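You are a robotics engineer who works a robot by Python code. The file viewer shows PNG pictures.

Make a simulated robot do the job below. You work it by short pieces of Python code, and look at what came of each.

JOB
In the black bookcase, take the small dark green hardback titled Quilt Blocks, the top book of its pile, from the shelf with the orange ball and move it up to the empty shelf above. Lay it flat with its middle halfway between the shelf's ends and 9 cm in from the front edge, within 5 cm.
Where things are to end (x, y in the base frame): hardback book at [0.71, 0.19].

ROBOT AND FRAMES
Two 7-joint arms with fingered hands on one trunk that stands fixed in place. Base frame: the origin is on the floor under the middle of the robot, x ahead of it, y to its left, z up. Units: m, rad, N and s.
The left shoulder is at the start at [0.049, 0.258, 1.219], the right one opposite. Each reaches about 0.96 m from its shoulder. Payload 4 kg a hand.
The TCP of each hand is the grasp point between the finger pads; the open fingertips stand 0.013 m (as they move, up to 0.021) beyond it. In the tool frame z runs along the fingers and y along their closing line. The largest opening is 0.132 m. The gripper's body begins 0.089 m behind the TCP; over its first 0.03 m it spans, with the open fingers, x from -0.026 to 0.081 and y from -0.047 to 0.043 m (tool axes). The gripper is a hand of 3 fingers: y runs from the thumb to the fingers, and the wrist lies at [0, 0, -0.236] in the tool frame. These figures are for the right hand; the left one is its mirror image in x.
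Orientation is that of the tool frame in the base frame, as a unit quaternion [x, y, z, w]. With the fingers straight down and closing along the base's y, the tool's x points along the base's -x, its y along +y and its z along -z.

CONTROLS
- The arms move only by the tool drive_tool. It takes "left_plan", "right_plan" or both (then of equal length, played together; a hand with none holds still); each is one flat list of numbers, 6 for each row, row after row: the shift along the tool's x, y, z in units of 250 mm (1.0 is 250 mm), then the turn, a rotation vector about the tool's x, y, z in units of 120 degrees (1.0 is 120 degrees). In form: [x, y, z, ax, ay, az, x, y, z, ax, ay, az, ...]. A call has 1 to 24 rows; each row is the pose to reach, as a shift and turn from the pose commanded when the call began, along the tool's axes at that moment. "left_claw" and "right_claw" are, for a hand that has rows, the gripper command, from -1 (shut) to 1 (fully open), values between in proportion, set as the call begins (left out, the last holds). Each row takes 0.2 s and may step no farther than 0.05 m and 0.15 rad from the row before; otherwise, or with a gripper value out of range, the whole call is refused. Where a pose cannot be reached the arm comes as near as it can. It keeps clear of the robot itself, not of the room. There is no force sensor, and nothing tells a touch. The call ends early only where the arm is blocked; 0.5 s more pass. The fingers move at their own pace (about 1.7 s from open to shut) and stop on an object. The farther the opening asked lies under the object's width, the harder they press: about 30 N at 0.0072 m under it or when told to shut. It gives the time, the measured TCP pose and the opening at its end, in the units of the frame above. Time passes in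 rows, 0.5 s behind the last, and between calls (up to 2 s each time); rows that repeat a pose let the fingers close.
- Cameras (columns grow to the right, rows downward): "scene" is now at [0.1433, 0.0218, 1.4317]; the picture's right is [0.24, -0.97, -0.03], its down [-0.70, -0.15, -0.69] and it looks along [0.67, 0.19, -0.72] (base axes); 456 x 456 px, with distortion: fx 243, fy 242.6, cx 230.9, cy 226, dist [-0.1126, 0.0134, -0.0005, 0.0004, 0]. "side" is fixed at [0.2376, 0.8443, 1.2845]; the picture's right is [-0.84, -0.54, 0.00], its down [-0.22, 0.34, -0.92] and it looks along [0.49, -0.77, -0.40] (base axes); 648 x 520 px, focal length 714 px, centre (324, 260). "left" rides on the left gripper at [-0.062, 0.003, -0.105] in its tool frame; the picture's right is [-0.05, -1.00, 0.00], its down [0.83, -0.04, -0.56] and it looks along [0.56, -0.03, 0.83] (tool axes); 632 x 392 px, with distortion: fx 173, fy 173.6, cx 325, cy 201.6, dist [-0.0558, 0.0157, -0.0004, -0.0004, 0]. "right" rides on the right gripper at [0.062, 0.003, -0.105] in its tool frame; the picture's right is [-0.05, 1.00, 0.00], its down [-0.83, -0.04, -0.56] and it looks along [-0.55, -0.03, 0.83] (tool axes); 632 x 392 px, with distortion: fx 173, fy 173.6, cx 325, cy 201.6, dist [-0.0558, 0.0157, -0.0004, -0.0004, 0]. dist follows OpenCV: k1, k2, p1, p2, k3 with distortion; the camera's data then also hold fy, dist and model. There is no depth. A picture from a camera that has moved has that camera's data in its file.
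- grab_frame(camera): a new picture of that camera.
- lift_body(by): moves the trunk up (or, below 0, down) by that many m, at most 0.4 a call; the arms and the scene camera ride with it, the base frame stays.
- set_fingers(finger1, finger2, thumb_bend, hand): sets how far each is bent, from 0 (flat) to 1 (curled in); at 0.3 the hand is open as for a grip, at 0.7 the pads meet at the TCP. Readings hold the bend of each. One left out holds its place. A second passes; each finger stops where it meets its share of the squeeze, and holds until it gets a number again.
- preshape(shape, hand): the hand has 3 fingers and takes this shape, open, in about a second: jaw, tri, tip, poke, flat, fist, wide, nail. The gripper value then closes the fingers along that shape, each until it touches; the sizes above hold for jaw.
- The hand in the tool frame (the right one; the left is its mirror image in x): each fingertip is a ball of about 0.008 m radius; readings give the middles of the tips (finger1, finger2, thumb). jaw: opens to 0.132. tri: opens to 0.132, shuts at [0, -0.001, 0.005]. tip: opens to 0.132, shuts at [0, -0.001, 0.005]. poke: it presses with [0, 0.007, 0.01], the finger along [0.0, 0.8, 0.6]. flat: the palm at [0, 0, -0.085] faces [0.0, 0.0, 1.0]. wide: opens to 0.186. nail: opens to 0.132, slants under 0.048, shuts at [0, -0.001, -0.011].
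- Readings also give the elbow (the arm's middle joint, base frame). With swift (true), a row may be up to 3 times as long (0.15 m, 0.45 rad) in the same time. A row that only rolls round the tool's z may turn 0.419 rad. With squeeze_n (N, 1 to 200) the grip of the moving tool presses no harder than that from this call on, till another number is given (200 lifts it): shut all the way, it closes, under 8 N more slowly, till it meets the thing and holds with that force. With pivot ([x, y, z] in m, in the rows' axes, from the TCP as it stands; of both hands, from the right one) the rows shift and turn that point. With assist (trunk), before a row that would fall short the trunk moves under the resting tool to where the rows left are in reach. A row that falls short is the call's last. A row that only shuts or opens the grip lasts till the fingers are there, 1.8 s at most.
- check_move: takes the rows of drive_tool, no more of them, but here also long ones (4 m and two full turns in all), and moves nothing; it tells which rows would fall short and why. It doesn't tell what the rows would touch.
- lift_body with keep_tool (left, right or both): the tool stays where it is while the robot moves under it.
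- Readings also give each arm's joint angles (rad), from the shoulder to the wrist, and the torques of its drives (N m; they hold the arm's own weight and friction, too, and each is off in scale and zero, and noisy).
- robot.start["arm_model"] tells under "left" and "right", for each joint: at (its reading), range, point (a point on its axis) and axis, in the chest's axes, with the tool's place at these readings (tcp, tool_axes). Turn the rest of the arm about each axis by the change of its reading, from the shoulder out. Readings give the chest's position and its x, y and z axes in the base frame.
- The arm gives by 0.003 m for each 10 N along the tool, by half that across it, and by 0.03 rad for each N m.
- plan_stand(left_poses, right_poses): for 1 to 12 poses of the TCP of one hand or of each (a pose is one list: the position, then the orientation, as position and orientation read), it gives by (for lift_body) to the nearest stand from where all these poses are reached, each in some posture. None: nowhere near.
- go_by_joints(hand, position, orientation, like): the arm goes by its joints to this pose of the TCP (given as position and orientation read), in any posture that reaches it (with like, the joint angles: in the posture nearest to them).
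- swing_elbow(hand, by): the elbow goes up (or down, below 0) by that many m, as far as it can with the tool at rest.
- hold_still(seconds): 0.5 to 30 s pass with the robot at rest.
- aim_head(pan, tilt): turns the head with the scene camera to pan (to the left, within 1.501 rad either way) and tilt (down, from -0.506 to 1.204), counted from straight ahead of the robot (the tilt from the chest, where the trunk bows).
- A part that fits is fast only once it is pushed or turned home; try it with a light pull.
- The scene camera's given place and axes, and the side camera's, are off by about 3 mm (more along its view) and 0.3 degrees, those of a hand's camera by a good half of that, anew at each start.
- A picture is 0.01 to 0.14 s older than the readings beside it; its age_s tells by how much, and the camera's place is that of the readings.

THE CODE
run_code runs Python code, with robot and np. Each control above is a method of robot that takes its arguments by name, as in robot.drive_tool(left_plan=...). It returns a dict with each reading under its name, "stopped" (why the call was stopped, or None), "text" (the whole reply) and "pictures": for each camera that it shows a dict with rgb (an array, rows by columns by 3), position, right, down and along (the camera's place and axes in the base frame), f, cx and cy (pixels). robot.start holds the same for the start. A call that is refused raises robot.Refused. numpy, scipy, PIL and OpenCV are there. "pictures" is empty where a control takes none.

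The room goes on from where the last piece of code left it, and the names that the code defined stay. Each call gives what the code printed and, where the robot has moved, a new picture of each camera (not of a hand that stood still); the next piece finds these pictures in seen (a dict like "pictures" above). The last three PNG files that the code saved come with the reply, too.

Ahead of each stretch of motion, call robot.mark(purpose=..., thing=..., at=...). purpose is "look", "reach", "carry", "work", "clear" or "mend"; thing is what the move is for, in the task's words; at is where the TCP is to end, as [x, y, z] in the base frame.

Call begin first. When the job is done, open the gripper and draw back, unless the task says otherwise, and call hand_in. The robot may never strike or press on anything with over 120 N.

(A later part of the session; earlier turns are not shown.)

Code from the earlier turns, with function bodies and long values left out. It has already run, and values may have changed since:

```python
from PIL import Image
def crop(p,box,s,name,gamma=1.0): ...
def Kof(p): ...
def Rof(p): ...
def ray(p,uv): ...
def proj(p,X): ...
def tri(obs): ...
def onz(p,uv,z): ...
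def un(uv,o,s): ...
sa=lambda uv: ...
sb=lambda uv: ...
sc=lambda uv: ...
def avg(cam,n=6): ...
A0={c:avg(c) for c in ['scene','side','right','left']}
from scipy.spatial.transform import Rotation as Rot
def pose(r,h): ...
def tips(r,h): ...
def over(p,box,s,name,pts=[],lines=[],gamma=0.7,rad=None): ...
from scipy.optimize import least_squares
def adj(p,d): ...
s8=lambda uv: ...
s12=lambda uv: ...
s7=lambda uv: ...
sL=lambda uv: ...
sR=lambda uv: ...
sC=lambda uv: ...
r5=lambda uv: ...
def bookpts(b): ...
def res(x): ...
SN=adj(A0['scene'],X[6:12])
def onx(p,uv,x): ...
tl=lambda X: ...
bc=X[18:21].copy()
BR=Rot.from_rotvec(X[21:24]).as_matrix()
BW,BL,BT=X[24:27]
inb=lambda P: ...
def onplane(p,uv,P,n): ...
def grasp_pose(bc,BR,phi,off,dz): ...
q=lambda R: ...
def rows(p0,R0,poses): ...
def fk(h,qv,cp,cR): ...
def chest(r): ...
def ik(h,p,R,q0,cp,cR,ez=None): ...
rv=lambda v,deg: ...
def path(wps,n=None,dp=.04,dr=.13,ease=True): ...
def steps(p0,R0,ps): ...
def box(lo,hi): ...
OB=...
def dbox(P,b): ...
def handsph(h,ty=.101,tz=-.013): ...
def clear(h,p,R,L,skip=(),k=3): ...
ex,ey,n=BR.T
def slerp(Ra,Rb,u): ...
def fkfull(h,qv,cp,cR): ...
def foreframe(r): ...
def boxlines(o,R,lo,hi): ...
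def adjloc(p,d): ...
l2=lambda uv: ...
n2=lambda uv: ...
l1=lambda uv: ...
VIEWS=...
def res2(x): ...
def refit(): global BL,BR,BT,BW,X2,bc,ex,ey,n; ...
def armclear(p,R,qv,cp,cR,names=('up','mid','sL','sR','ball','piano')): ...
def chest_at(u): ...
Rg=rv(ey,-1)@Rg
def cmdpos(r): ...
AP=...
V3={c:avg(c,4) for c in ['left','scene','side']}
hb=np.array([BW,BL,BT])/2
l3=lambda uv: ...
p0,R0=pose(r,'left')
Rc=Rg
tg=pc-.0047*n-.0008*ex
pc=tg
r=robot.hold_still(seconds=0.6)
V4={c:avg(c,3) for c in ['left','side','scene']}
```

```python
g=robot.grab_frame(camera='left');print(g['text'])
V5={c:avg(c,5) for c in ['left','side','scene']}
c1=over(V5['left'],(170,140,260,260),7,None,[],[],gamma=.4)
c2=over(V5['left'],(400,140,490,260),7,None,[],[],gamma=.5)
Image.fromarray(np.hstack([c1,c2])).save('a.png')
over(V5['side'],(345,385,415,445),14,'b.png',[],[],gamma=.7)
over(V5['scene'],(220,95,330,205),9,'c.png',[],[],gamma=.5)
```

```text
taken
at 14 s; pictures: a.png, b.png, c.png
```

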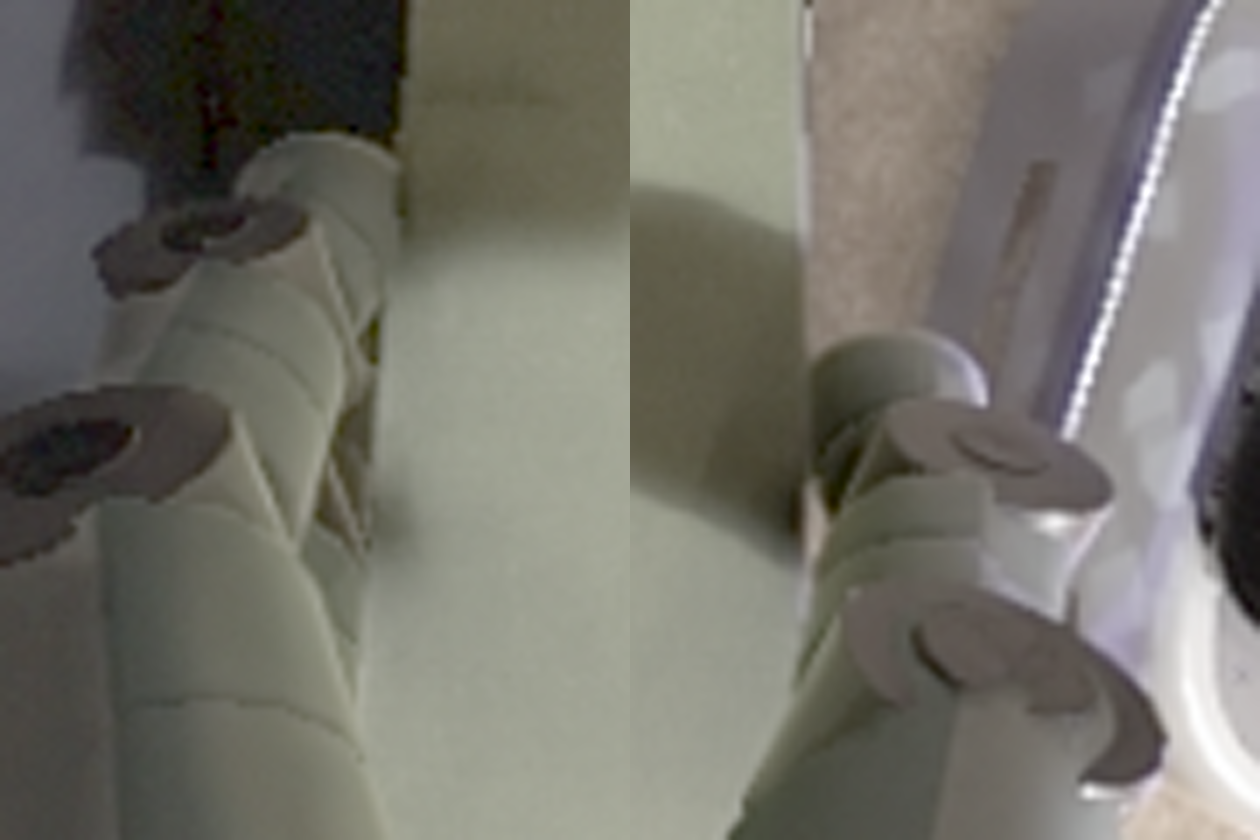

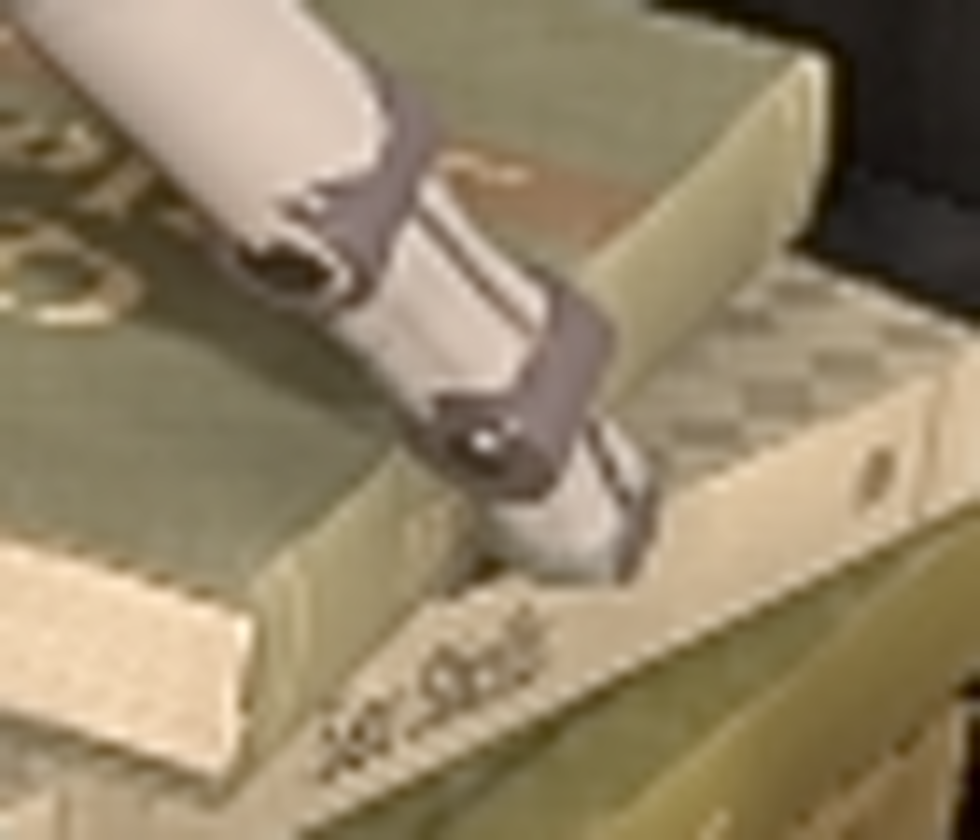

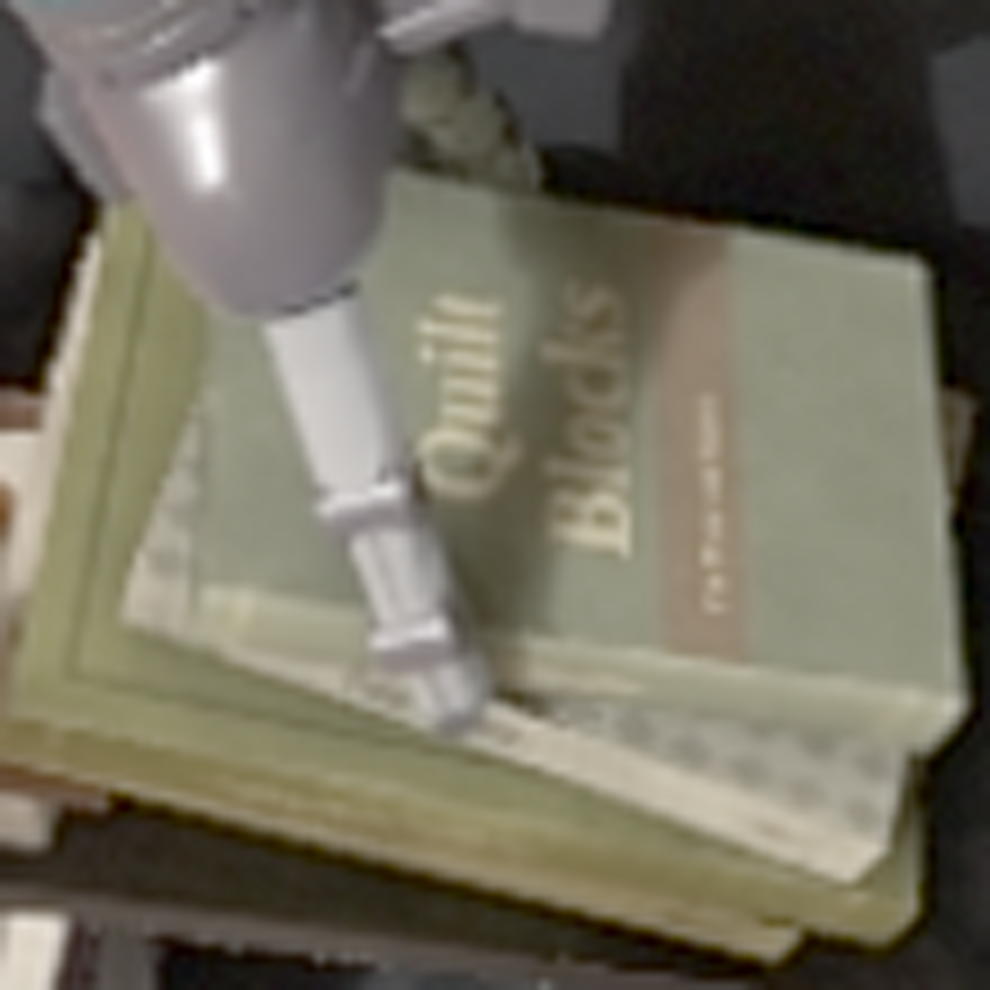

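```python
pm,Rm=pose(r,'left')
# book in tool frame
Tb=(Rm.T@(bc-pm),Rm.T@BR)
def bookat(p,R): return p+R@Tb[0],R@Tb[1]
import itertools
BS=np.array([[i,j,k] for i in np.linspace(-1,1,9) for j in np.linspace(-1,1,11) for k in (-1,1)])*np.array([BW,BL,BT])/2
def bookclear(p,R,skip=('book',)):
    c,Rb=bookat(p,R);P=c+BS@Rb.T
    return min((round(float(dbox(P,b).min()),3),k) for k,b in OB.items() if k not in skip)
ax=np.cross(n,[0,0,1]);ang=np.degrees(np.arcsin(np.linalg.norm(ax)));print(ang)
Rlev=rv(ax,ang)@Rc
UP=path([(pc,Rc),(pc+.009*n,rv(ax,ang*.2)@Rc),(pc+[-.004,0,.024],rv(ax,ang*.65)@Rc)],n=5)
cp,cR=chest(r);qv=np.array(r['left_joint angles'])
for p,R in UP:
    qv,e,pts=ik('left',p,R,qv,cp,cR);print(p,bookclear(p,R),armclear(p,R,qv,cp,cR))
robot.mark(purpose='carry',thing='hardback book Quilt Blocks',at=[float(v) for v in UP[-1][0]])
r=robot.drive_tool(left_plan=rows(pc,Rc,UP));print(r['text'])
pc,Rc=UP[-1]
V6={c:avg(c,2) for c in ['left','side']}
over(adj(V6['side'],X2[:6]),(260,300,440,470),6,'b.png',[],boxlines(*bookat(*pose(r,'left')),-hb,hb))
```

```text
14.602773537094544
[0.721  0.0611 0.6457] (0.004, 'b2') (0.024, 'mid')
[0.7209 0.0605 0.6515] (0.007, 'b2') (0.021, 'mid')
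[0.7201 0.0607 0.6567] (0.01, 'b2') (0.02, 'mid')
[0.7185 0.0615 0.6615] (0.012, 'b2') (0.018, 'mid')
[0.717  0.0627 0.6647] (0.014, 'b2') (0.018, 'mid')
time: 15.9
left_position: [0.7184, 0.0601, 0.6732]
left_orientation: [0.637, 0.718, -0.171, 0.224]
left_finger_gap: 0.0971
left_shape: wide
left_bend: [0.51, 0.44, 0.35]
left_fingertips: [[-0.0122, 0.0381, 0.0089], [0.0121, 0.0496, 0.0097], [0.0001, -0.0401, 0.0094]]
left_joint angles: [1.532, 0.63, -0.949, 1.496, -1.679, 1.34, -2.349]
left_joint torques: [10.93, 2.68, 2.47, 2.74, 0.49, 1.49, 0.24]
left_elbow: [0.4268, 0.4362, 0.787]
right_position: [0.4771, -0.2106, 0.8319]
right_orientation: [0.001, 1.0, 0.001, -0.001]
right_finger_gap: 0.1318
right_shape: jaw
right_bend: [0.3, 0.3, 0.3]
right_fingertips: [[0.0124, 0.0739, 0.0053], [-0.0122, 0.0748, 0.0049], [-0.0006, -0.075, 0.0042]]
right_joint angles: [1.854, 1.028, -0.778, 2.51, 1.995, -2.005, -0.044]
right_joint torques: [9.07, 2.2, 6.82, -4.48, -0.7, -0.09, -0.13]
right_elbow: [0.366, -0.5375, 0.9004]
left joints allow a turn about the tool's z of: [0.524, -5.411]
trunk travel left (down, up): [-0.01, 0.452]
chest position: [0.14, 0.0, 0.9421]
chest axes: [[0.8685, 0.0001, -0.4957], [0.0002, 1.0, 0.0006], [0.4957, -0.0006, 0.8685]]
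head pan, tilt: [0.246, 0.688]
at 16 s; pictures: scene, left, side, b.png
```

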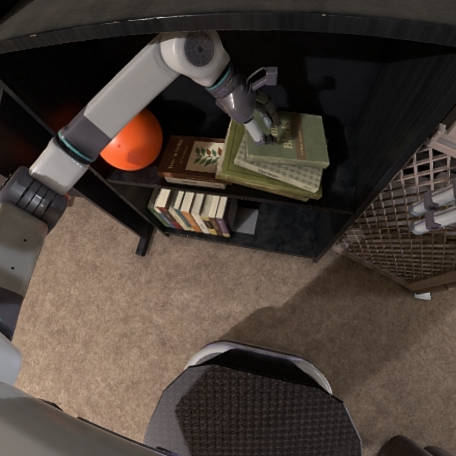

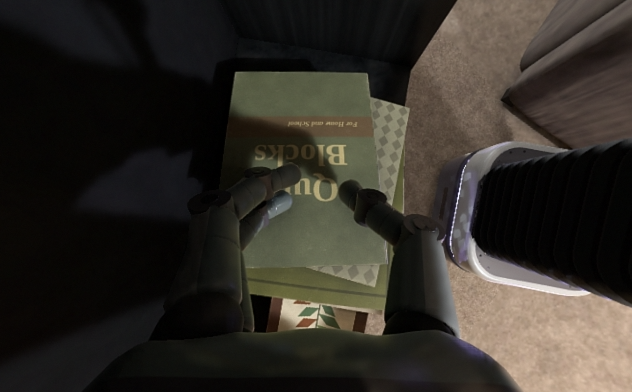

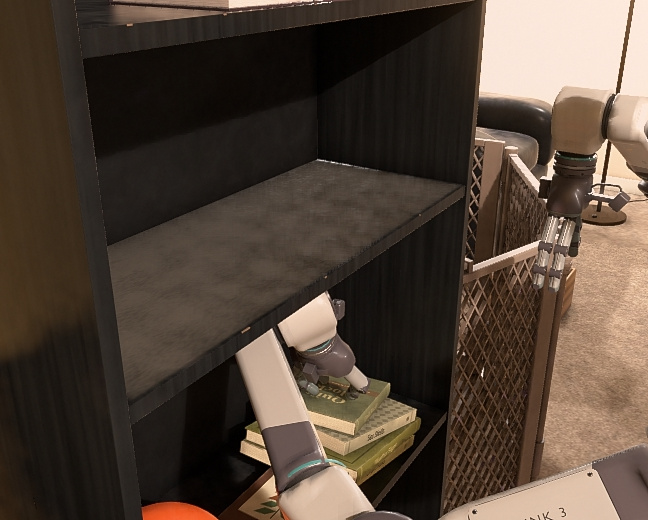

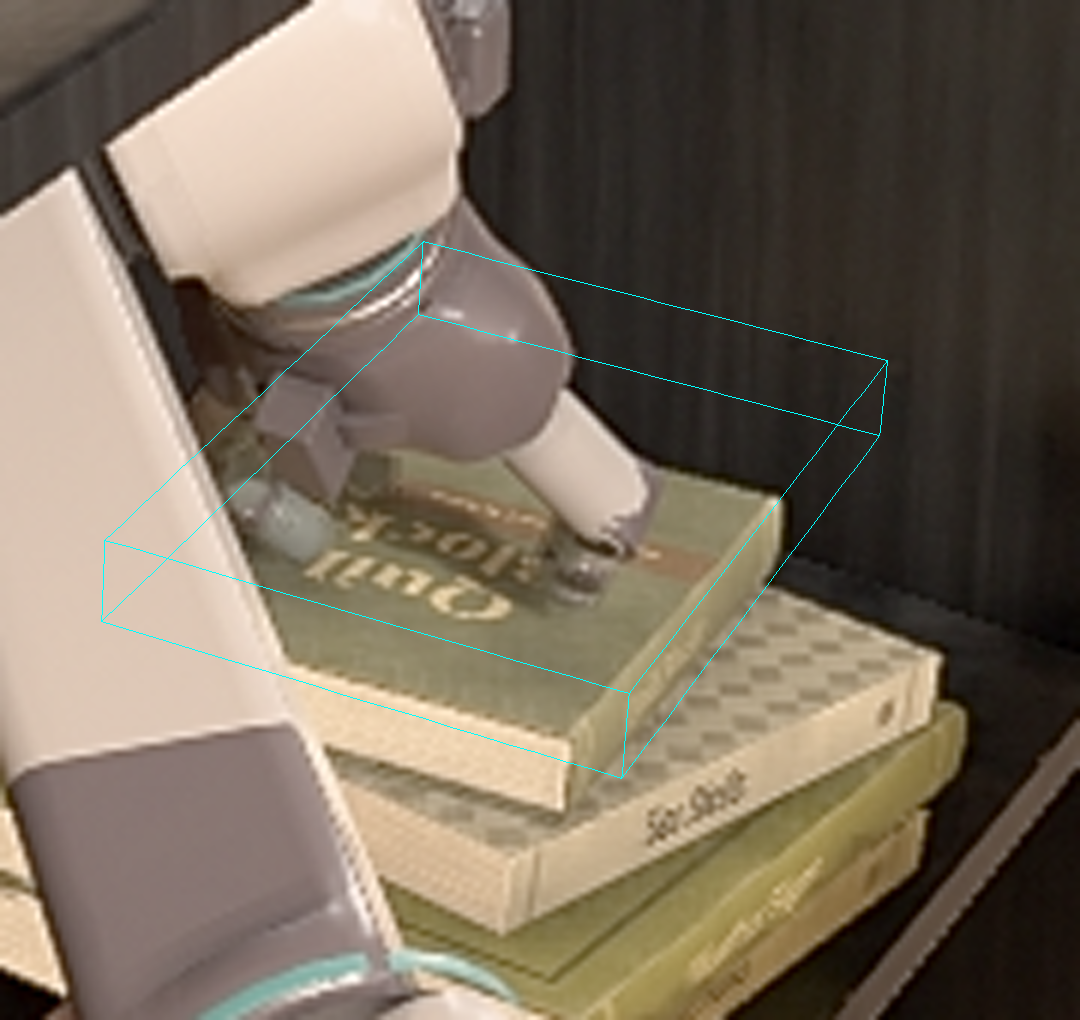

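```python
r7=r
V7={c:avg(c,4) for c in ['left','side','scene']}
print(V7['left']['position'],V6['left']['position'],pose(r,'left'),pc)
for t in tips(r,'left'):print(inb(t)+[0,0,BT/2])
ck=robot.check_move(left_plan=[0.]*6);print(ck['text'])
over(V7['left'],(170,50,470,330),3.5,'a.png',[],[],gamma=.55)
over(V7['side'],(230,300,440,500),5,'b.png',[],[],gamma=.7)
over(V7['scene'],(205,85,345,215),7,'c.png',[],[],gamma=.55)
```

```text
[0.7161 0.0657 0.7903] [0.7156 0.064  0.794 ] (array([0.7184, 0.0601, 0.6732]), array([[-0.0888,  0.9906,  0.1037],
       [ 0.8375,  0.1306, -0.5306],
       [-0.5391,  0.0398, -0.8413]])) [0.717  0.0627 0.6647]
[0.036  0.0237 0.0517]
[0.0477 0.0396 0.0334]
[-0.0421  0.032   0.0419]
every row is in reach
left fingertips at the last pose, as now bent (base frame): [[0.726, 0.051, 0.667], [0.722, 0.071, 0.656], [0.706, 0.059, 0.661]]
at 17 s; pictures: scene, left, side, a.png, b.png, c.png
```

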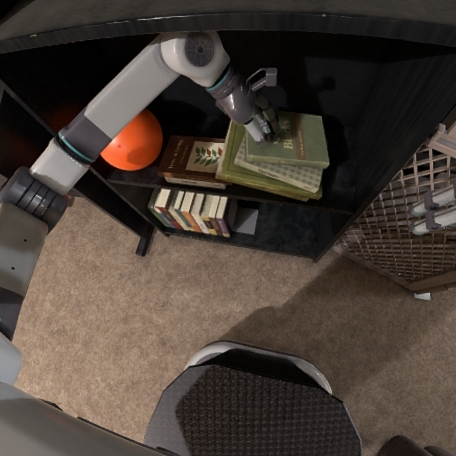

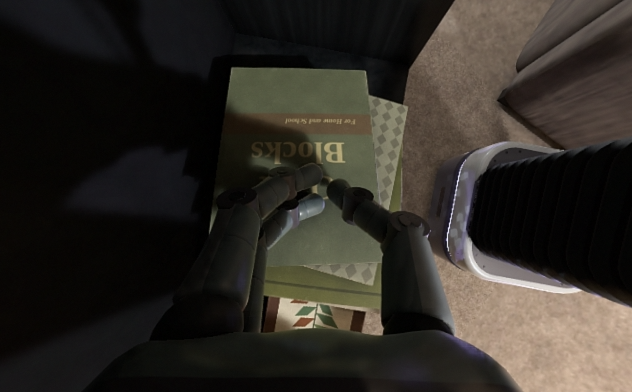

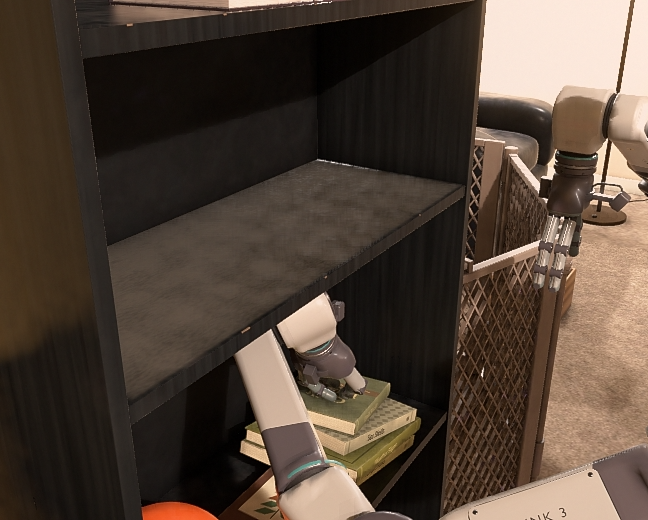

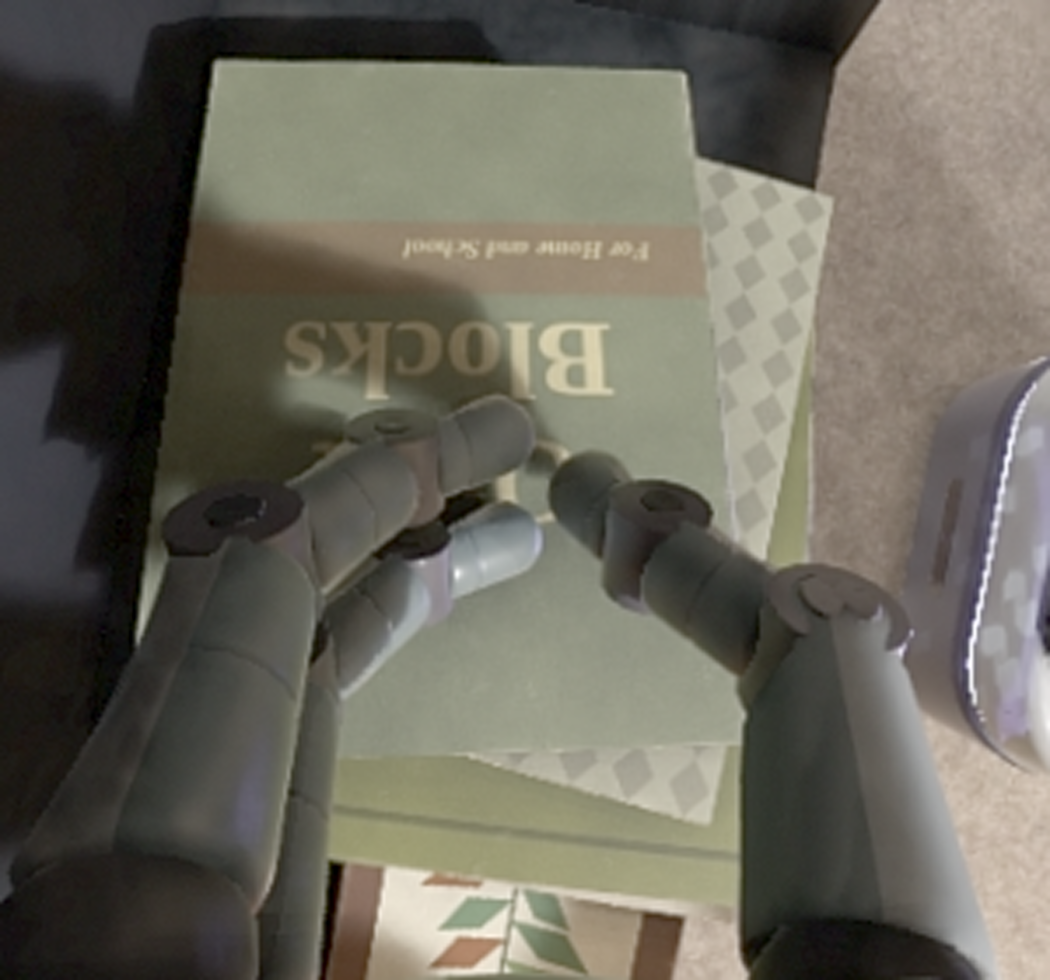

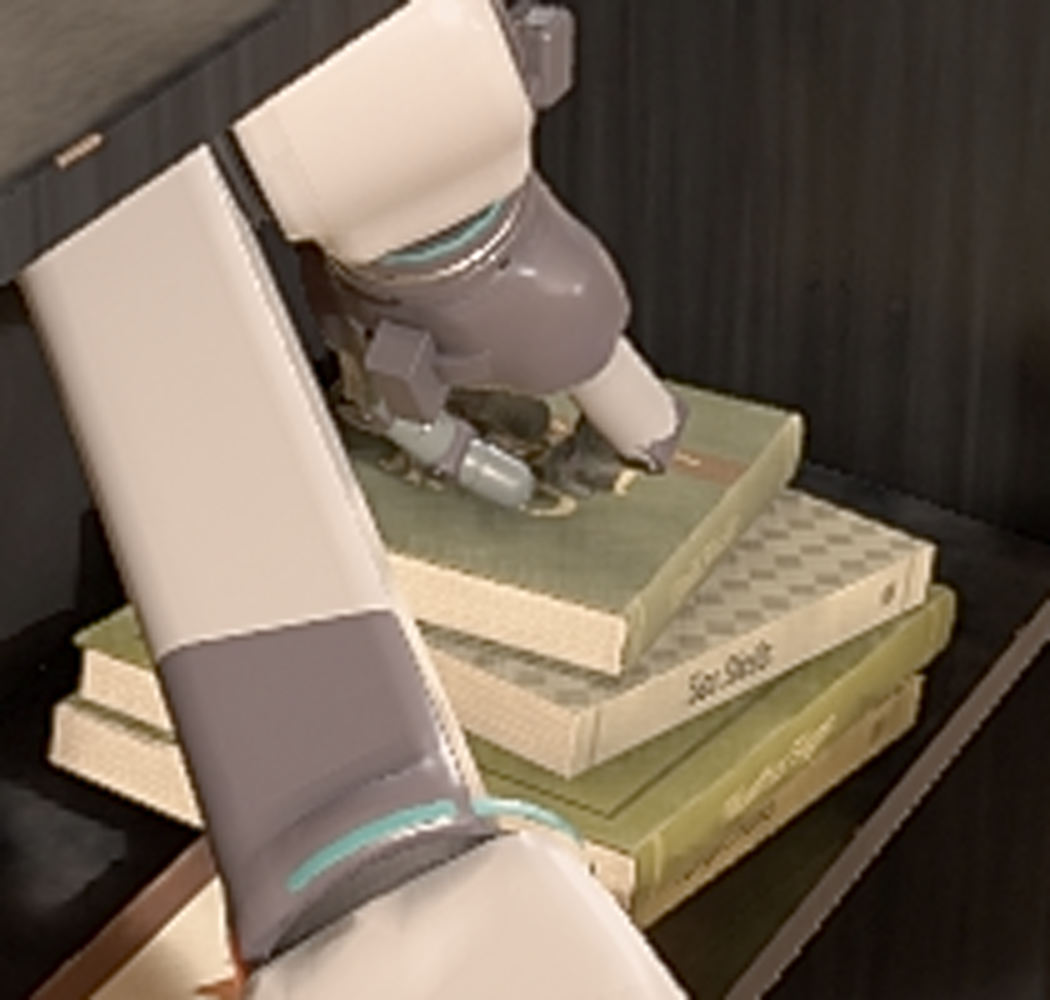

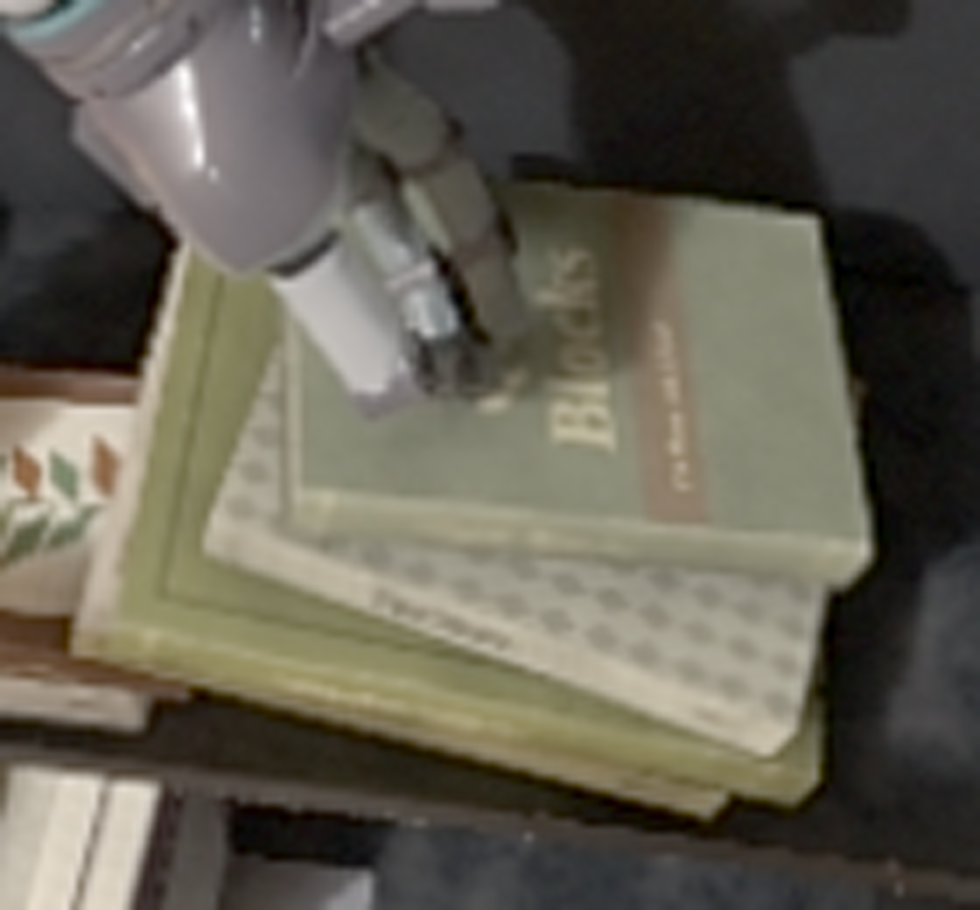

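```python
R0s=Rof(A0['scene']);DS=np.r_[R0s.T@X2[6:9],R0s.T@X2[9:12]];DL=X2[34:40].copy()
def cams(V): return dict(left=adjloc(V['left'],DL) if 'left' in V else None,scene=adjloc(V['scene'],DS),side=adj(V['side'],X2[:6]))
bc0,BR0=bc.copy(),BR.copy()
def fitbook(obs,c0,R0,planar=None):
    def f(x):
        B=bookpts(np.r_[x,BW,BL,BT]);r=[]
        for p,o,s in obs:
            for k,uv in o.items(): r+=list((proj(p,B[k])[0]-uv)/s)
        if planar is not None:
            r+=[(x[:3]-planar[0])@planar[1]/.001]+list(np.cross(Rot.from_rotvec(x[3:]).as_matrix()[:,2],planar[1])/.005)
        return r
    s=least_squares(f,np.r_[c0,Rot.from_matrix(R0).as_rotvec()]);print('rms',np.sqrt(np.mean(s.fun**2)))
    return s.x[:3],Rot.from_rotvec(s.x[3:]).as_matrix()
C7=cams(V7)
U=lambda d,o,s:{k:un(v,o,s) for k,v in d.items()}
b1,B1=fitbook([(C7['left'],U(dict(A=(214,60),B=(686,71)),(170,50),3.5),1),(C7['side'],U(dict(B=(797,413),C=(631,617),c=(620,677)),(230,300),5),.7),(C7['scene'],U(dict(A=(820,214),B=(872,545),b=(838,588),C=(299,490)),(205,85),7),.7)],bc,BR)
print(b1,inb(b1),np.degrees(Rot.from_matrix(BR.T@B1).as_rotvec()))
P2=bc-n*BT/2
for k,o in dict(C2=[('left',(712,824)),('side',(588,711)),('scene',(205,535))],B2=[('left',(833,197)),('side',(935,547)),('scene',(796,726))]).items():
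    obs=[(C7[c],un(uv,*{'left':((170,50),3.5),'side':((230,300),5),'scene':((205,85),7)}[c])) for c,uv in o]
    P,e=tri(obs);print(k,P,inb(P),e,[inb(onplane(p,uv,P2,n)) for p,uv in obs])
for k,o in dict(C3=[('side',(638,852)),('scene',(120,620))],B3=[('side',(955,592)),('scene',(822,775))]).items():
    obs=[(C7[c],un(uv,*{'side':((230,300),5),'scene':((205,85),7)}[c])) for c,uv in o]
    P,e=tri(obs);print(k,P,inb(P),e)
# pinch pose kinematics
cp,cR=chest(r);qn=np.array(r['left_joint angles'])
for yaw in [-13,-30]:
    Bq=BR@rv([0,0,1],yaw);Rp=np.stack([Bq[:,1],Bq[:,2],Bq[:,0]],1);pp=bc+BR@[-.11,0,0]
    for q0 in ([1,.5,-1,1.8,-2.8,1,-1.5],[1,.5,-1,1.8,0,-1,-2.8],[1,.5,-1,1.8,0,-1,1.5],[1,.5,-1,1.8,2.5,1,-.5]):
        qv,e,pts=ik('left',pp,Rp,np.array(q0,float),cp,cR,.8);print(yaw,np.round(qv,2),round(e,3),pts[3])
```

```text
rms 0.885637061532475
[0.7468 0.0309 0.6281] [ 0.0206 -0.0046  0.0008] [ 0.4124 -0.293   3.7012]
C2 [0.6569 0.1336 0.6405] [-0.0541  0.1095 -0.0131] [0.0021, 0.0027, 0.0033] [array([-0.0514,  0.1093, -0.0115]), array([-0.0529,  0.1068, -0.0115]), array([-0.059 ,  0.1106, -0.0115])]
B2 [ 0.6393 -0.0592  0.5911] [-0.0994 -0.0851 -0.0124] [0.0003, 0.0003, 0.0004] [array([-0.0988, -0.0839, -0.0115]), array([-0.1002, -0.083 , -0.0115]), array([-0.0995, -0.0849, -0.0115])]
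C3 [0.6264 0.1583 0.6259] [-0.0815  0.1339 -0.0335] [0.0008, 0.0008]
B3 [ 0.6373 -0.0733  0.5655] [-0.1042 -0.1047 -0.0336] [0.0003, 0.0003]
-13 [ 1.72  0.42 -1.98  2.15 -3.66  1.79 -1.57] 0.0 [0.4674 0.3681 0.8   ]
-13 [ 1.75  0.38 -2.31  1.96 -0.55 -1.8  -4.35] 0.0 [0.47  0.361 0.8  ]
-13 [ 1.75  0.38 -2.31  1.96 -0.55 -1.8   1.93] 0.0 [0.4699 0.361  0.7999]
-13 [ 1.72  0.42 -1.98  2.15  2.62  1.79 -1.57] 0.0 [0.4674 0.3681 0.8   ]
-30 [ 1.65  0.7  -1.87  2.28 -3.74  1.31 -1.63] 0.0 [0.4201 0.4525 0.7999]
-30 [ 1.69  0.66 -2.19  2.04 -0.81 -1.33 -4.42] 0.0 [0.4263 0.4444 0.8   ]
-30 [ 1.69  0.66 -2.19  2.04 -0.81 -1.33  1.86] 0.0 [0.4262 0.4444 0.7999]
-30 [ 1.65  0.7  -1.87  2.28  2.55  1.31 -1.63] 0.0 [0.4201 0.4525 0.8   ]
at 17 s; pictures: none, as the robot has not moved
```

```python
b1=b1-((b1-bc)@n)*n;B1=BR@rv([0,0,1],3.7)
OB['book']=(b1,B1,hb)
OB['b2']=(bc+BR@[-.002,-.004,-.0228],BR@rv([0,0,1],-13.2),np.array([.0765,.0995,.011]))
OB['b3']=(bc+BR@[.001,.008,-.057],BR@rv([0,0,1],-5.4),np.array([.095,.125,.0235]))
ARC=[(.103,-.012),(.086,-.002),(.0816,.002),(.0742,.005),(.06,.0085),(.0496,.0097),(.038,.0095),(.02,.008),(.008,.005)]
def tipclear(p,R,arc=ARC):
    P=np.array([[x,s*y,z] for y,z in arc for x,s in [(.012,1),(-.012,1),(0,-1)]])@R.T+p
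    return round(float(min(dbox(P,OB[k]).min() for k in ['book','b2','b3'])-.0085),4)
print('now',tipclear(pc,Rc,ARC[-1:]))
e1,e2,_=B1.T
pA=pc+.0135*n+.002*ex;RA=rv(ex,-6)@Rc
pS,RS=grasp_pose(b1,B1,np.radians(35),0.0,.0068)
print(pS,[np.round(B1.T@(pS+RS@t-b1)+[0,0,BT/2],4) for t in [[-.012,.075,.005],[.012,.0816,.002],[0,-.0837,-.001]]])
pH=pS+.0295*n;RH=rv(e1,-18)@RS
qv=qn
for nm,(p,R) in dict(A=(pA,RA),H=(pH,RH),S=(pS,RS)).items():
    qv,e,pts=ik('left',p,R,qv,cp,cR);print(nm,p,tipclear(p,R),armclear(p,R,qv,cp,cR),clear('left',p,R,handsph('left'),k=2),qv)
```

```text
now -0.0041
[0.7465 0.0303 0.6367] [array([ 0.075 , -0.011 ,  0.0236]), array([0.0816, 0.0104, 0.0123]), array([-0.0837,  0.0023,  0.0216])]
A [0.719  0.0596 0.6779] 0.0058 (0.018, 'mid') [(0.023, 'book', 'fing'), (0.023, 'mid', 'wrist')] [ 1.4798  0.6376 -0.9067  1.4743 -1.6136  1.2897 -2.4108]
H [0.7465 0.0229 0.6653] 0.0033 (0.016, 'ball') [(0.026, 'book', 'fing'), (0.038, 'mid', 'wrist')] [ 1.5024  0.5384 -0.9379  1.3882 -1.6913  1.216  -2.3603]
S [0.7465 0.0303 0.6367] -0.0188 (0.029, 'mid') [(0.01, 'book', 'fing'), (0.024, 'b2', 'fing')] [ 1.644   0.4463 -1.0774  1.2975 -1.853   1.406  -2.2369]
at 17 s; pictures: none, as the robot has not moved
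```

```python
ballc=onz(SN,(173.8,247),.623);print(ballc)
_dbox=dbox
def dbox(P,b):
    if b[1] is None: return np.linalg.norm(P-b[0],axis=-1)-b[2]
    return _dbox(P,b)
OB['ball']=(ballc,None,.095)
RS=rv(e2,-2.5)@RS;pS=pS-.0035*n
RH=rv(e1,-16)@rv(e2,2.5)@RS;pH=pH+.003*n
robot.mark(purpose='mend',thing='hardback book Quilt Blocks',at=[float(v) for v in pH])
r=robot.drive_tool(left_plan=rows(pc,Rc,path([(pc,Rc),(pA,RA)],n=2,ease=False)));pc,Rc=pA,RA
print(r['left_position'],r['stopped'])
PP=path([(pc,Rc),(pH,RH)],n=9)
qv=np.array(r['left_joint angles']);o=[]
for p,R in PP:
    qv,e,pts=ik('left',p,R,qv,cp,cR);o.append((tipclear(p,R),armclear(p,R,qv,cp,cR)[0]))
print(o)
r=robot.drive_tool(left_plan=rows(pc,Rc,PP),left_claw=1);pc,Rc=PP[-1];print(r['text'])
```

```text
[0.7145 0.4394 0.623 ]
[0.7192, 0.0591, 0.6792] None
[(0.0058, 0.019), (0.0059, 0.02), (0.0059, 0.021), (0.006, 0.021), (0.006, 0.022), (0.0061, 0.023), (0.0062, 0.024), (0.0062, 0.025), (0.0063, 0.026)]
time: 20.2
left_position: [0.7472, 0.0204, 0.6675]
left_orientation: [0.607, 0.729, -0.184, 0.257]
left_finger_gap: 0.1858
left_shape: wide
left_bend: [0.02, 0.02, 0.0]
left_fingertips: [[-0.0122, 0.1018, -0.0136], [0.0118, 0.0996, -0.0111], [0.0003, -0.1016, -0.0151]]
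left_joint angles: [1.536, 0.538, -0.951, 1.405, -1.705, 1.253, -2.32]
left_joint torques: [16.89, 0.16, 5.63, 5.97, 1.17, -0.19, -0.2]
left_elbow: [0.4396, 0.4079, 0.7829]
right_position: [0.4775, -0.21, 0.8321]
right_orientation: [0.001, 1.0, 0.001, -0.001]
right_finger_gap: 0.1318
right_shape: jaw
right_bend: [0.3, 0.3, 0.3]
right_fingertips: [[0.0124, 0.0739, 0.0053], [-0.0122, 0.0748, 0.0049], [-0.0006, -0.075, 0.0042]]
right_joint angles: [1.857, 1.028, -0.777, 2.51, 2.0, -2.007, -0.042]
right_joint torques: [9.44, 2.38, 6.94, -3.99, -0.61, -0.04, -0.18]
right_elbow: [0.366, -0.5375, 0.9004]
left joints allow a turn about the tool's z of: [0.524, -5.411]
trunk travel left (down, up): [-0.01, 0.452]
chest position: [0.142, -0.0009, 0.9415]
chest axes: [[0.8676, 0.0003, -0.4973], [0.0, 1.0, 0.0006], [0.4973, -0.0005, 0.8676]]
head pan, tilt: [0.246, 0.688]
at 20 s; pictures: scene, left, side
```

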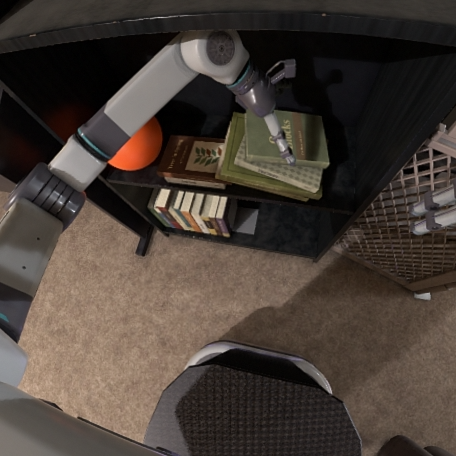

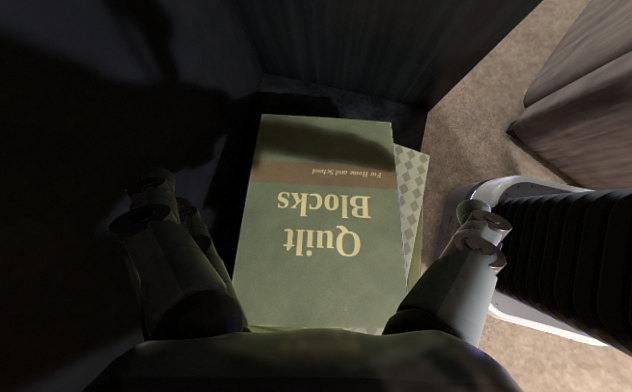

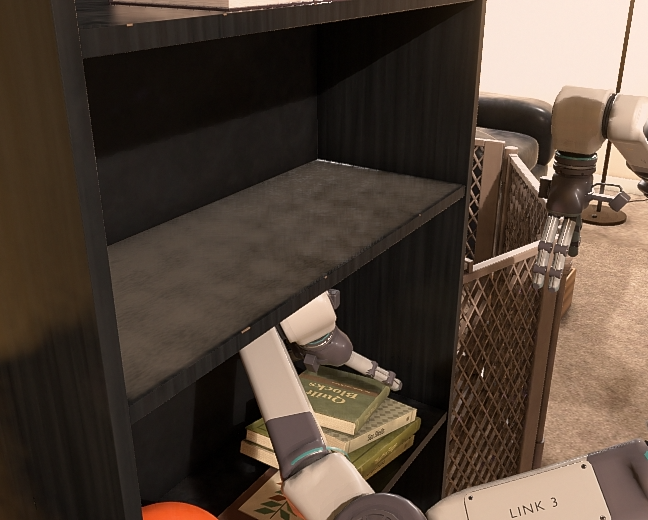

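```python
PP=path([(pc,Rc),(pS,RS)],n=5);print(steps(pc,Rc,PP))
qv=np.array(r['left_joint angles']);o=[]
for p,R in PP:
    qv,e,pts=ik('left',p,R,qv,cp,cR);o.append((clear('left',p,R,handsph('left'),k=1),armclear(p,R,qv,cp,cR)[0]))
print(o)
robot.mark(purpose='reach',thing='hardback book Quilt Blocks',at=[float(v) for v in pS])
r=robot.drive_tool(left_plan=rows(pc,Rc,PP));pc,Rc=PP[-1]
print(r['left_position'],pS)
r=robot.drive_tool(left_plan=[0.]*6,left_claw=.42,squeeze_n=8);print(r['text'])
inb1=lambda P:B1.T@(P-b1)+[0,0,BT/2]
for t in tips(r,'left'):print(inb1(t))
V8={c:avg(c,3) for c in ['left','side','scene']};C8=cams(V8)
over(C8['left'],(160,30,490,340),3,'a.png',[],boxlines(b1,B1,-hb,hb),gamma=.5)
over(C8['side'],(280,330,430,470),7,'b.png',[],[],gamma=.7)
```

```text
(np.float64(0.007977839335180165), 0.0626302612419432)
[([(0.026, 'book', 'fing')], 0.026), ([(0.021, 'book', 'fing')], 0.027), ([(0.017, 'book', 'fing')], 0.029), ([(0.013, 'book', 'fing')], 0.031), ([(0.01, 'book', 'fing')], 0.034)]
[0.7466, 0.0334, 0.6332] [0.7465 0.0312 0.6333]
time: 23.3
left_position: [0.7455, 0.032, 0.635]
left_orientation: [0.635, 0.75, -0.082, 0.166]
left_finger_gap: 0.1363
left_shape: wide
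left_bend: [0.29, 0.27, 0.27]
left_fingertips: [[-0.0128, 0.0748, 0.006], [0.0122, 0.0773, 0.0031], [0.0009, -0.0801, 0.0018]]
left_joint angles: [1.646, 0.475, -1.087, 1.36, -1.868, 1.388, -2.227]
left_joint torques: [16.63, 0.16, 5.61, 3.11, 0.48, -0.16, -0.29]
left_elbow: [0.4626, 0.3872, 0.8064]
right_position: [0.4773, -0.21, 0.8322]
right_orientation: [0.001, 1.0, 0.001, -0.001]
right_finger_gap: 0.1318
right_shape: jaw
right_bend: [0.3, 0.3, 0.3]
right_fingertips: [[0.0124, 0.0739, 0.0053], [-0.0122, 0.0748, 0.0049], [-0.0006, -0.075, 0.0042]]
right_joint angles: [1.855, 1.028, -0.777, 2.51, 1.998, -2.007, -0.042]
right_joint torques: [9.27, 1.9, 6.86, -4.33, -0.69, -0.08, -0.14]
right_elbow: [0.366, -0.5375, 0.9004]
left joints allow a turn about the tool's z of: [0.698, -5.585]
trunk travel left (down, up): [-0.01, 0.452]
chest position: [0.1416, -0.001, 0.9416]
chest axes: [[0.8678, 0.0003, -0.4969], [-0.0001, 1.0, 0.0006], [0.4969, -0.0005, 0.8678]]
head pan, tilt: [0.246, 0.688]
[ 0.0738 -0.0114  0.0242]
[0.077  0.0107 0.0123]
[-0.0807  0.0033  0.0135]
at 23 s; pictures: scene, left, side, a.png, b.png
```

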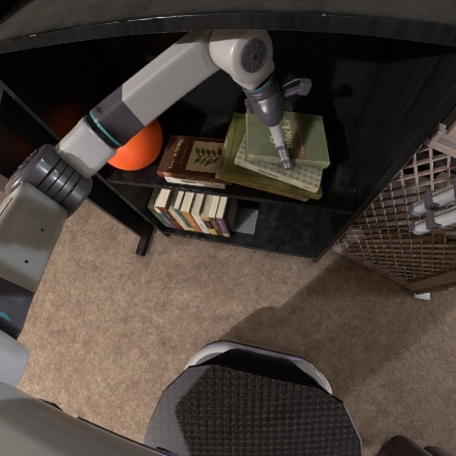

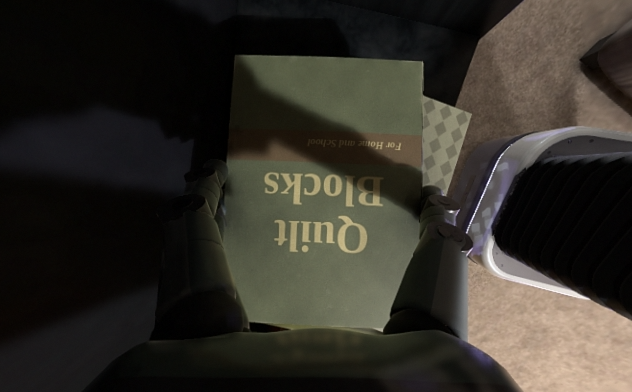

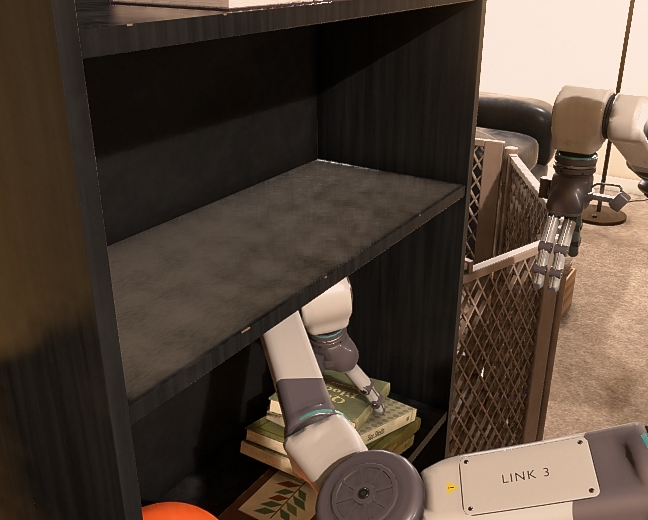

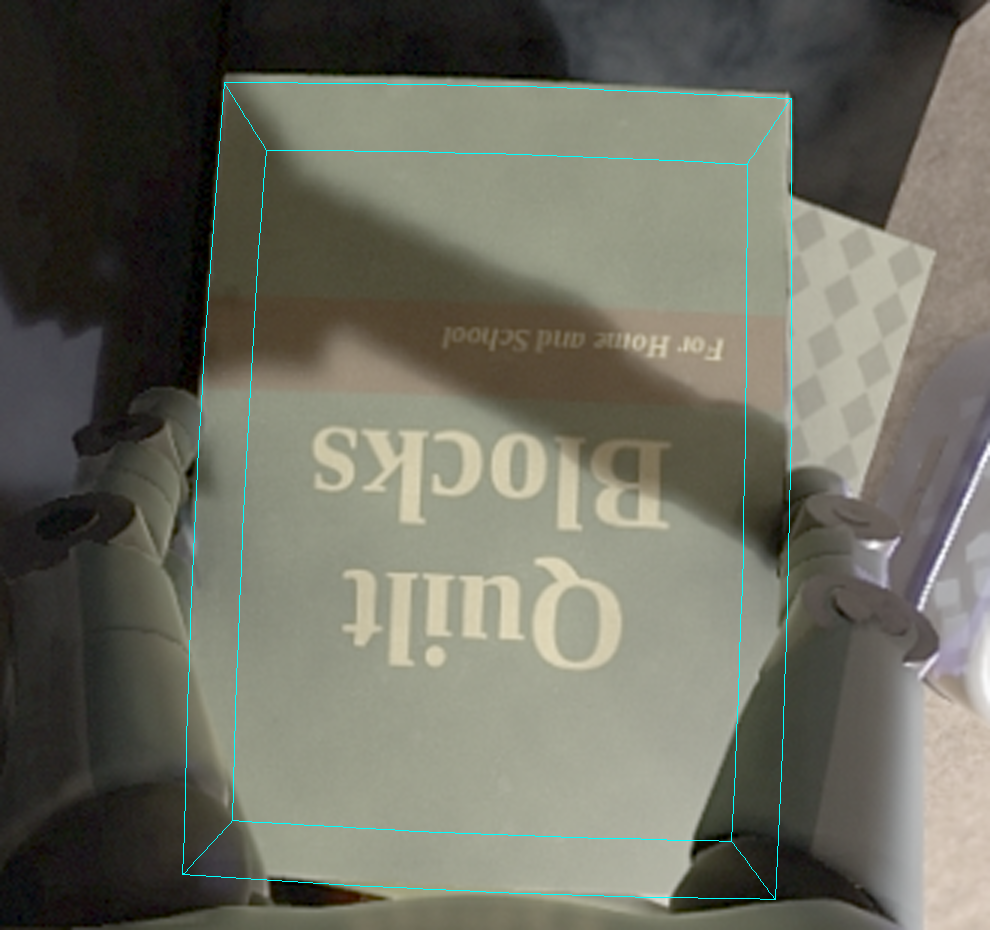

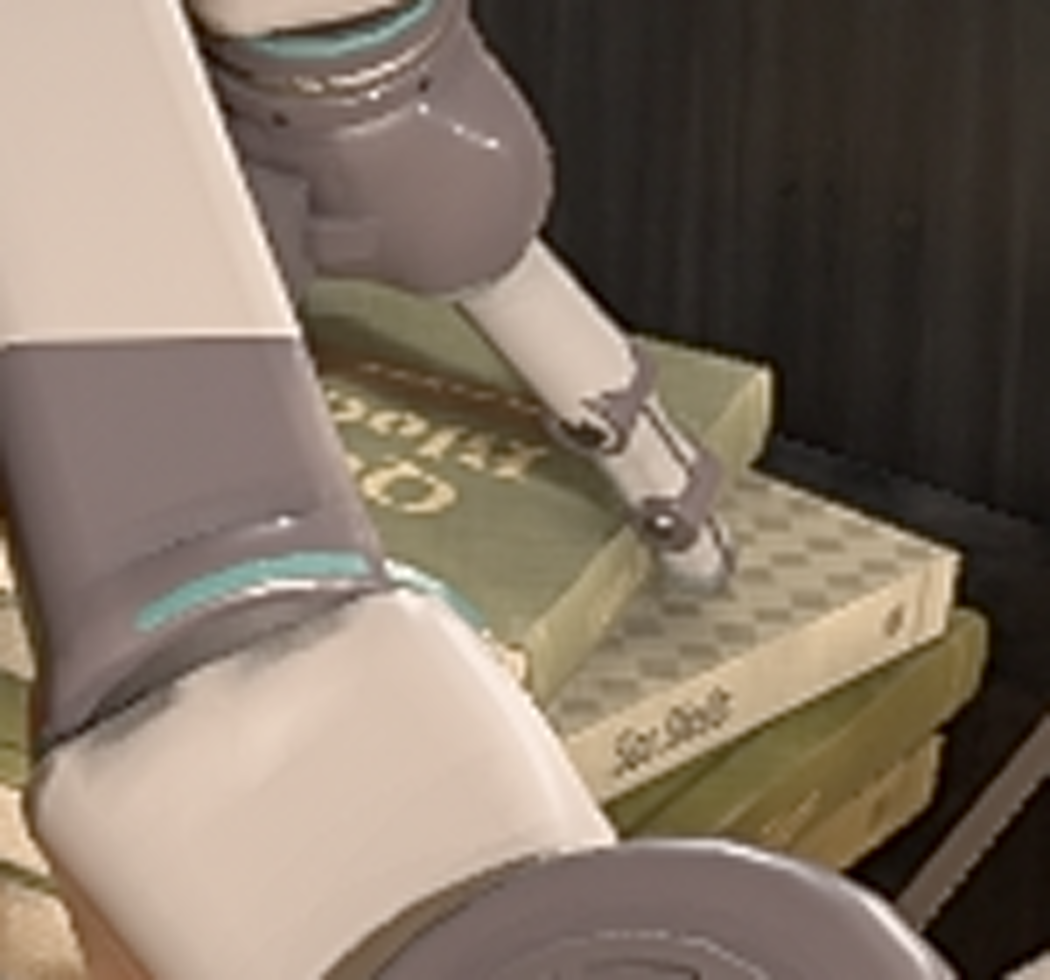

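```python
b2c=bc+BR@[-.0635,-.005,0]
dRz=rv(n,-12)
pT=b2c+dRz@(pc-b1);RT_=dRz@Rc
PP=path([(pc,Rc),(pT,RT_)],n=10);print(steps(pc,Rc,PP),pT)
qv=np.array(r['left_joint angles']);o=[]
for p,R in PP:
    qv,e,pts=ik('left',p,R,qv,cp,cR);o.append((tipclear(p,R,[(.077,.003)]),armclear(p,R,qv,cp,cR)[0]))
print(o)
robot.mark(purpose='work',thing='hardback book Quilt Blocks',at=[float(v) for v in pT])
r=robot.drive_tool(left_plan=rows(pc,Rc,PP));pc,Rc=PP[-1];print(r['text'])
B2_=dRz@B1
V9={c:avg(c,3) for c in ['left','side','scene']};C9=cams(V9)
LB=boxlines(b2c,B2_,-hb,hb);L2=boxlines(*OB['b2'][:2],-OB['b2'][2],OB['b2'][2])
over(C9['left'],(130,20,490,340),3,'a.png',[],LB+L2,gamma=.5)
over(C9['side'],(240,330,480,500),4.5,'b.png',[],LB,gamma=.7)
over(C9['scene'],(205,95,345,225),7,'c.png',[],LB,gamma=.55)
```

```text
(np.float64(0.009273846049509274), 0.02320659393233481) [0.6636 0.0195 0.6303]
[(-0.0059, 0.034), (-0.0145, 0.034), (-0.0199, 0.034), (-0.0199, 0.034), (-0.0199, 0.034), (-0.0199, 0.034), (-0.0199, 0.034), (-0.0199, 0.034), (-0.0199, 0.034), (-0.0199, 0.035)]
time: 25.6
left_position: [0.663, 0.0196, 0.6323]
left_orientation: [0.702, 0.688, -0.114, 0.142]
left_finger_gap: 0.1352
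left_shape: wide
left_bend: [0.29, 0.27, 0.28]
left_fingertips: [[-0.0128, 0.0748, 0.006], [0.0117, 0.0783, 0.0034], [-0.0008, -0.0793, 0.0027]]
left_joint angles: [1.592, 0.548, -1.105, 1.574, -1.798, 1.438, -2.271]
left_joint torques: [13.45, 0.33, 4.44, 4.17, 1.11, 0.82, -0.32]
left_elbow: [0.4442, 0.4131, 0.7916]
right_position: [0.4774, -0.2101, 0.8321]
right_orientation: [0.001, 1.0, 0.001, -0.001]
right_finger_gap: 0.1318
right_shape: jaw
right_bend: [0.3, 0.3, 0.3]
right_fingertips: [[0.0124, 0.0739, 0.0053], [-0.0122, 0.0748, 0.0049], [-0.0006, -0.075, 0.0042]]
right_joint angles: [1.855, 1.028, -0.777, 2.51, 1.998, -2.007, -0.042]
right_joint torques: [9.33, 2.49, 7.3, -4.47, -0.61, -0.05, -0.16]
right_elbow: [0.366, -0.5375, 0.9004]
left joints allow a turn about the tool's z of: [0.698, -5.585]
trunk travel left (down, up): [-0.01, 0.452]
chest position: [0.1418, -0.0011, 0.9416]
chest axes: [[0.8677, 0.0003, -0.497], [0.0, 1.0, 0.0007], [0.497, -0.0006, 0.8677]]
head pan, tilt: [0.246, 0.688]
at 26 s; pictures: scene, left, side, a.png, b.png, c.png
```

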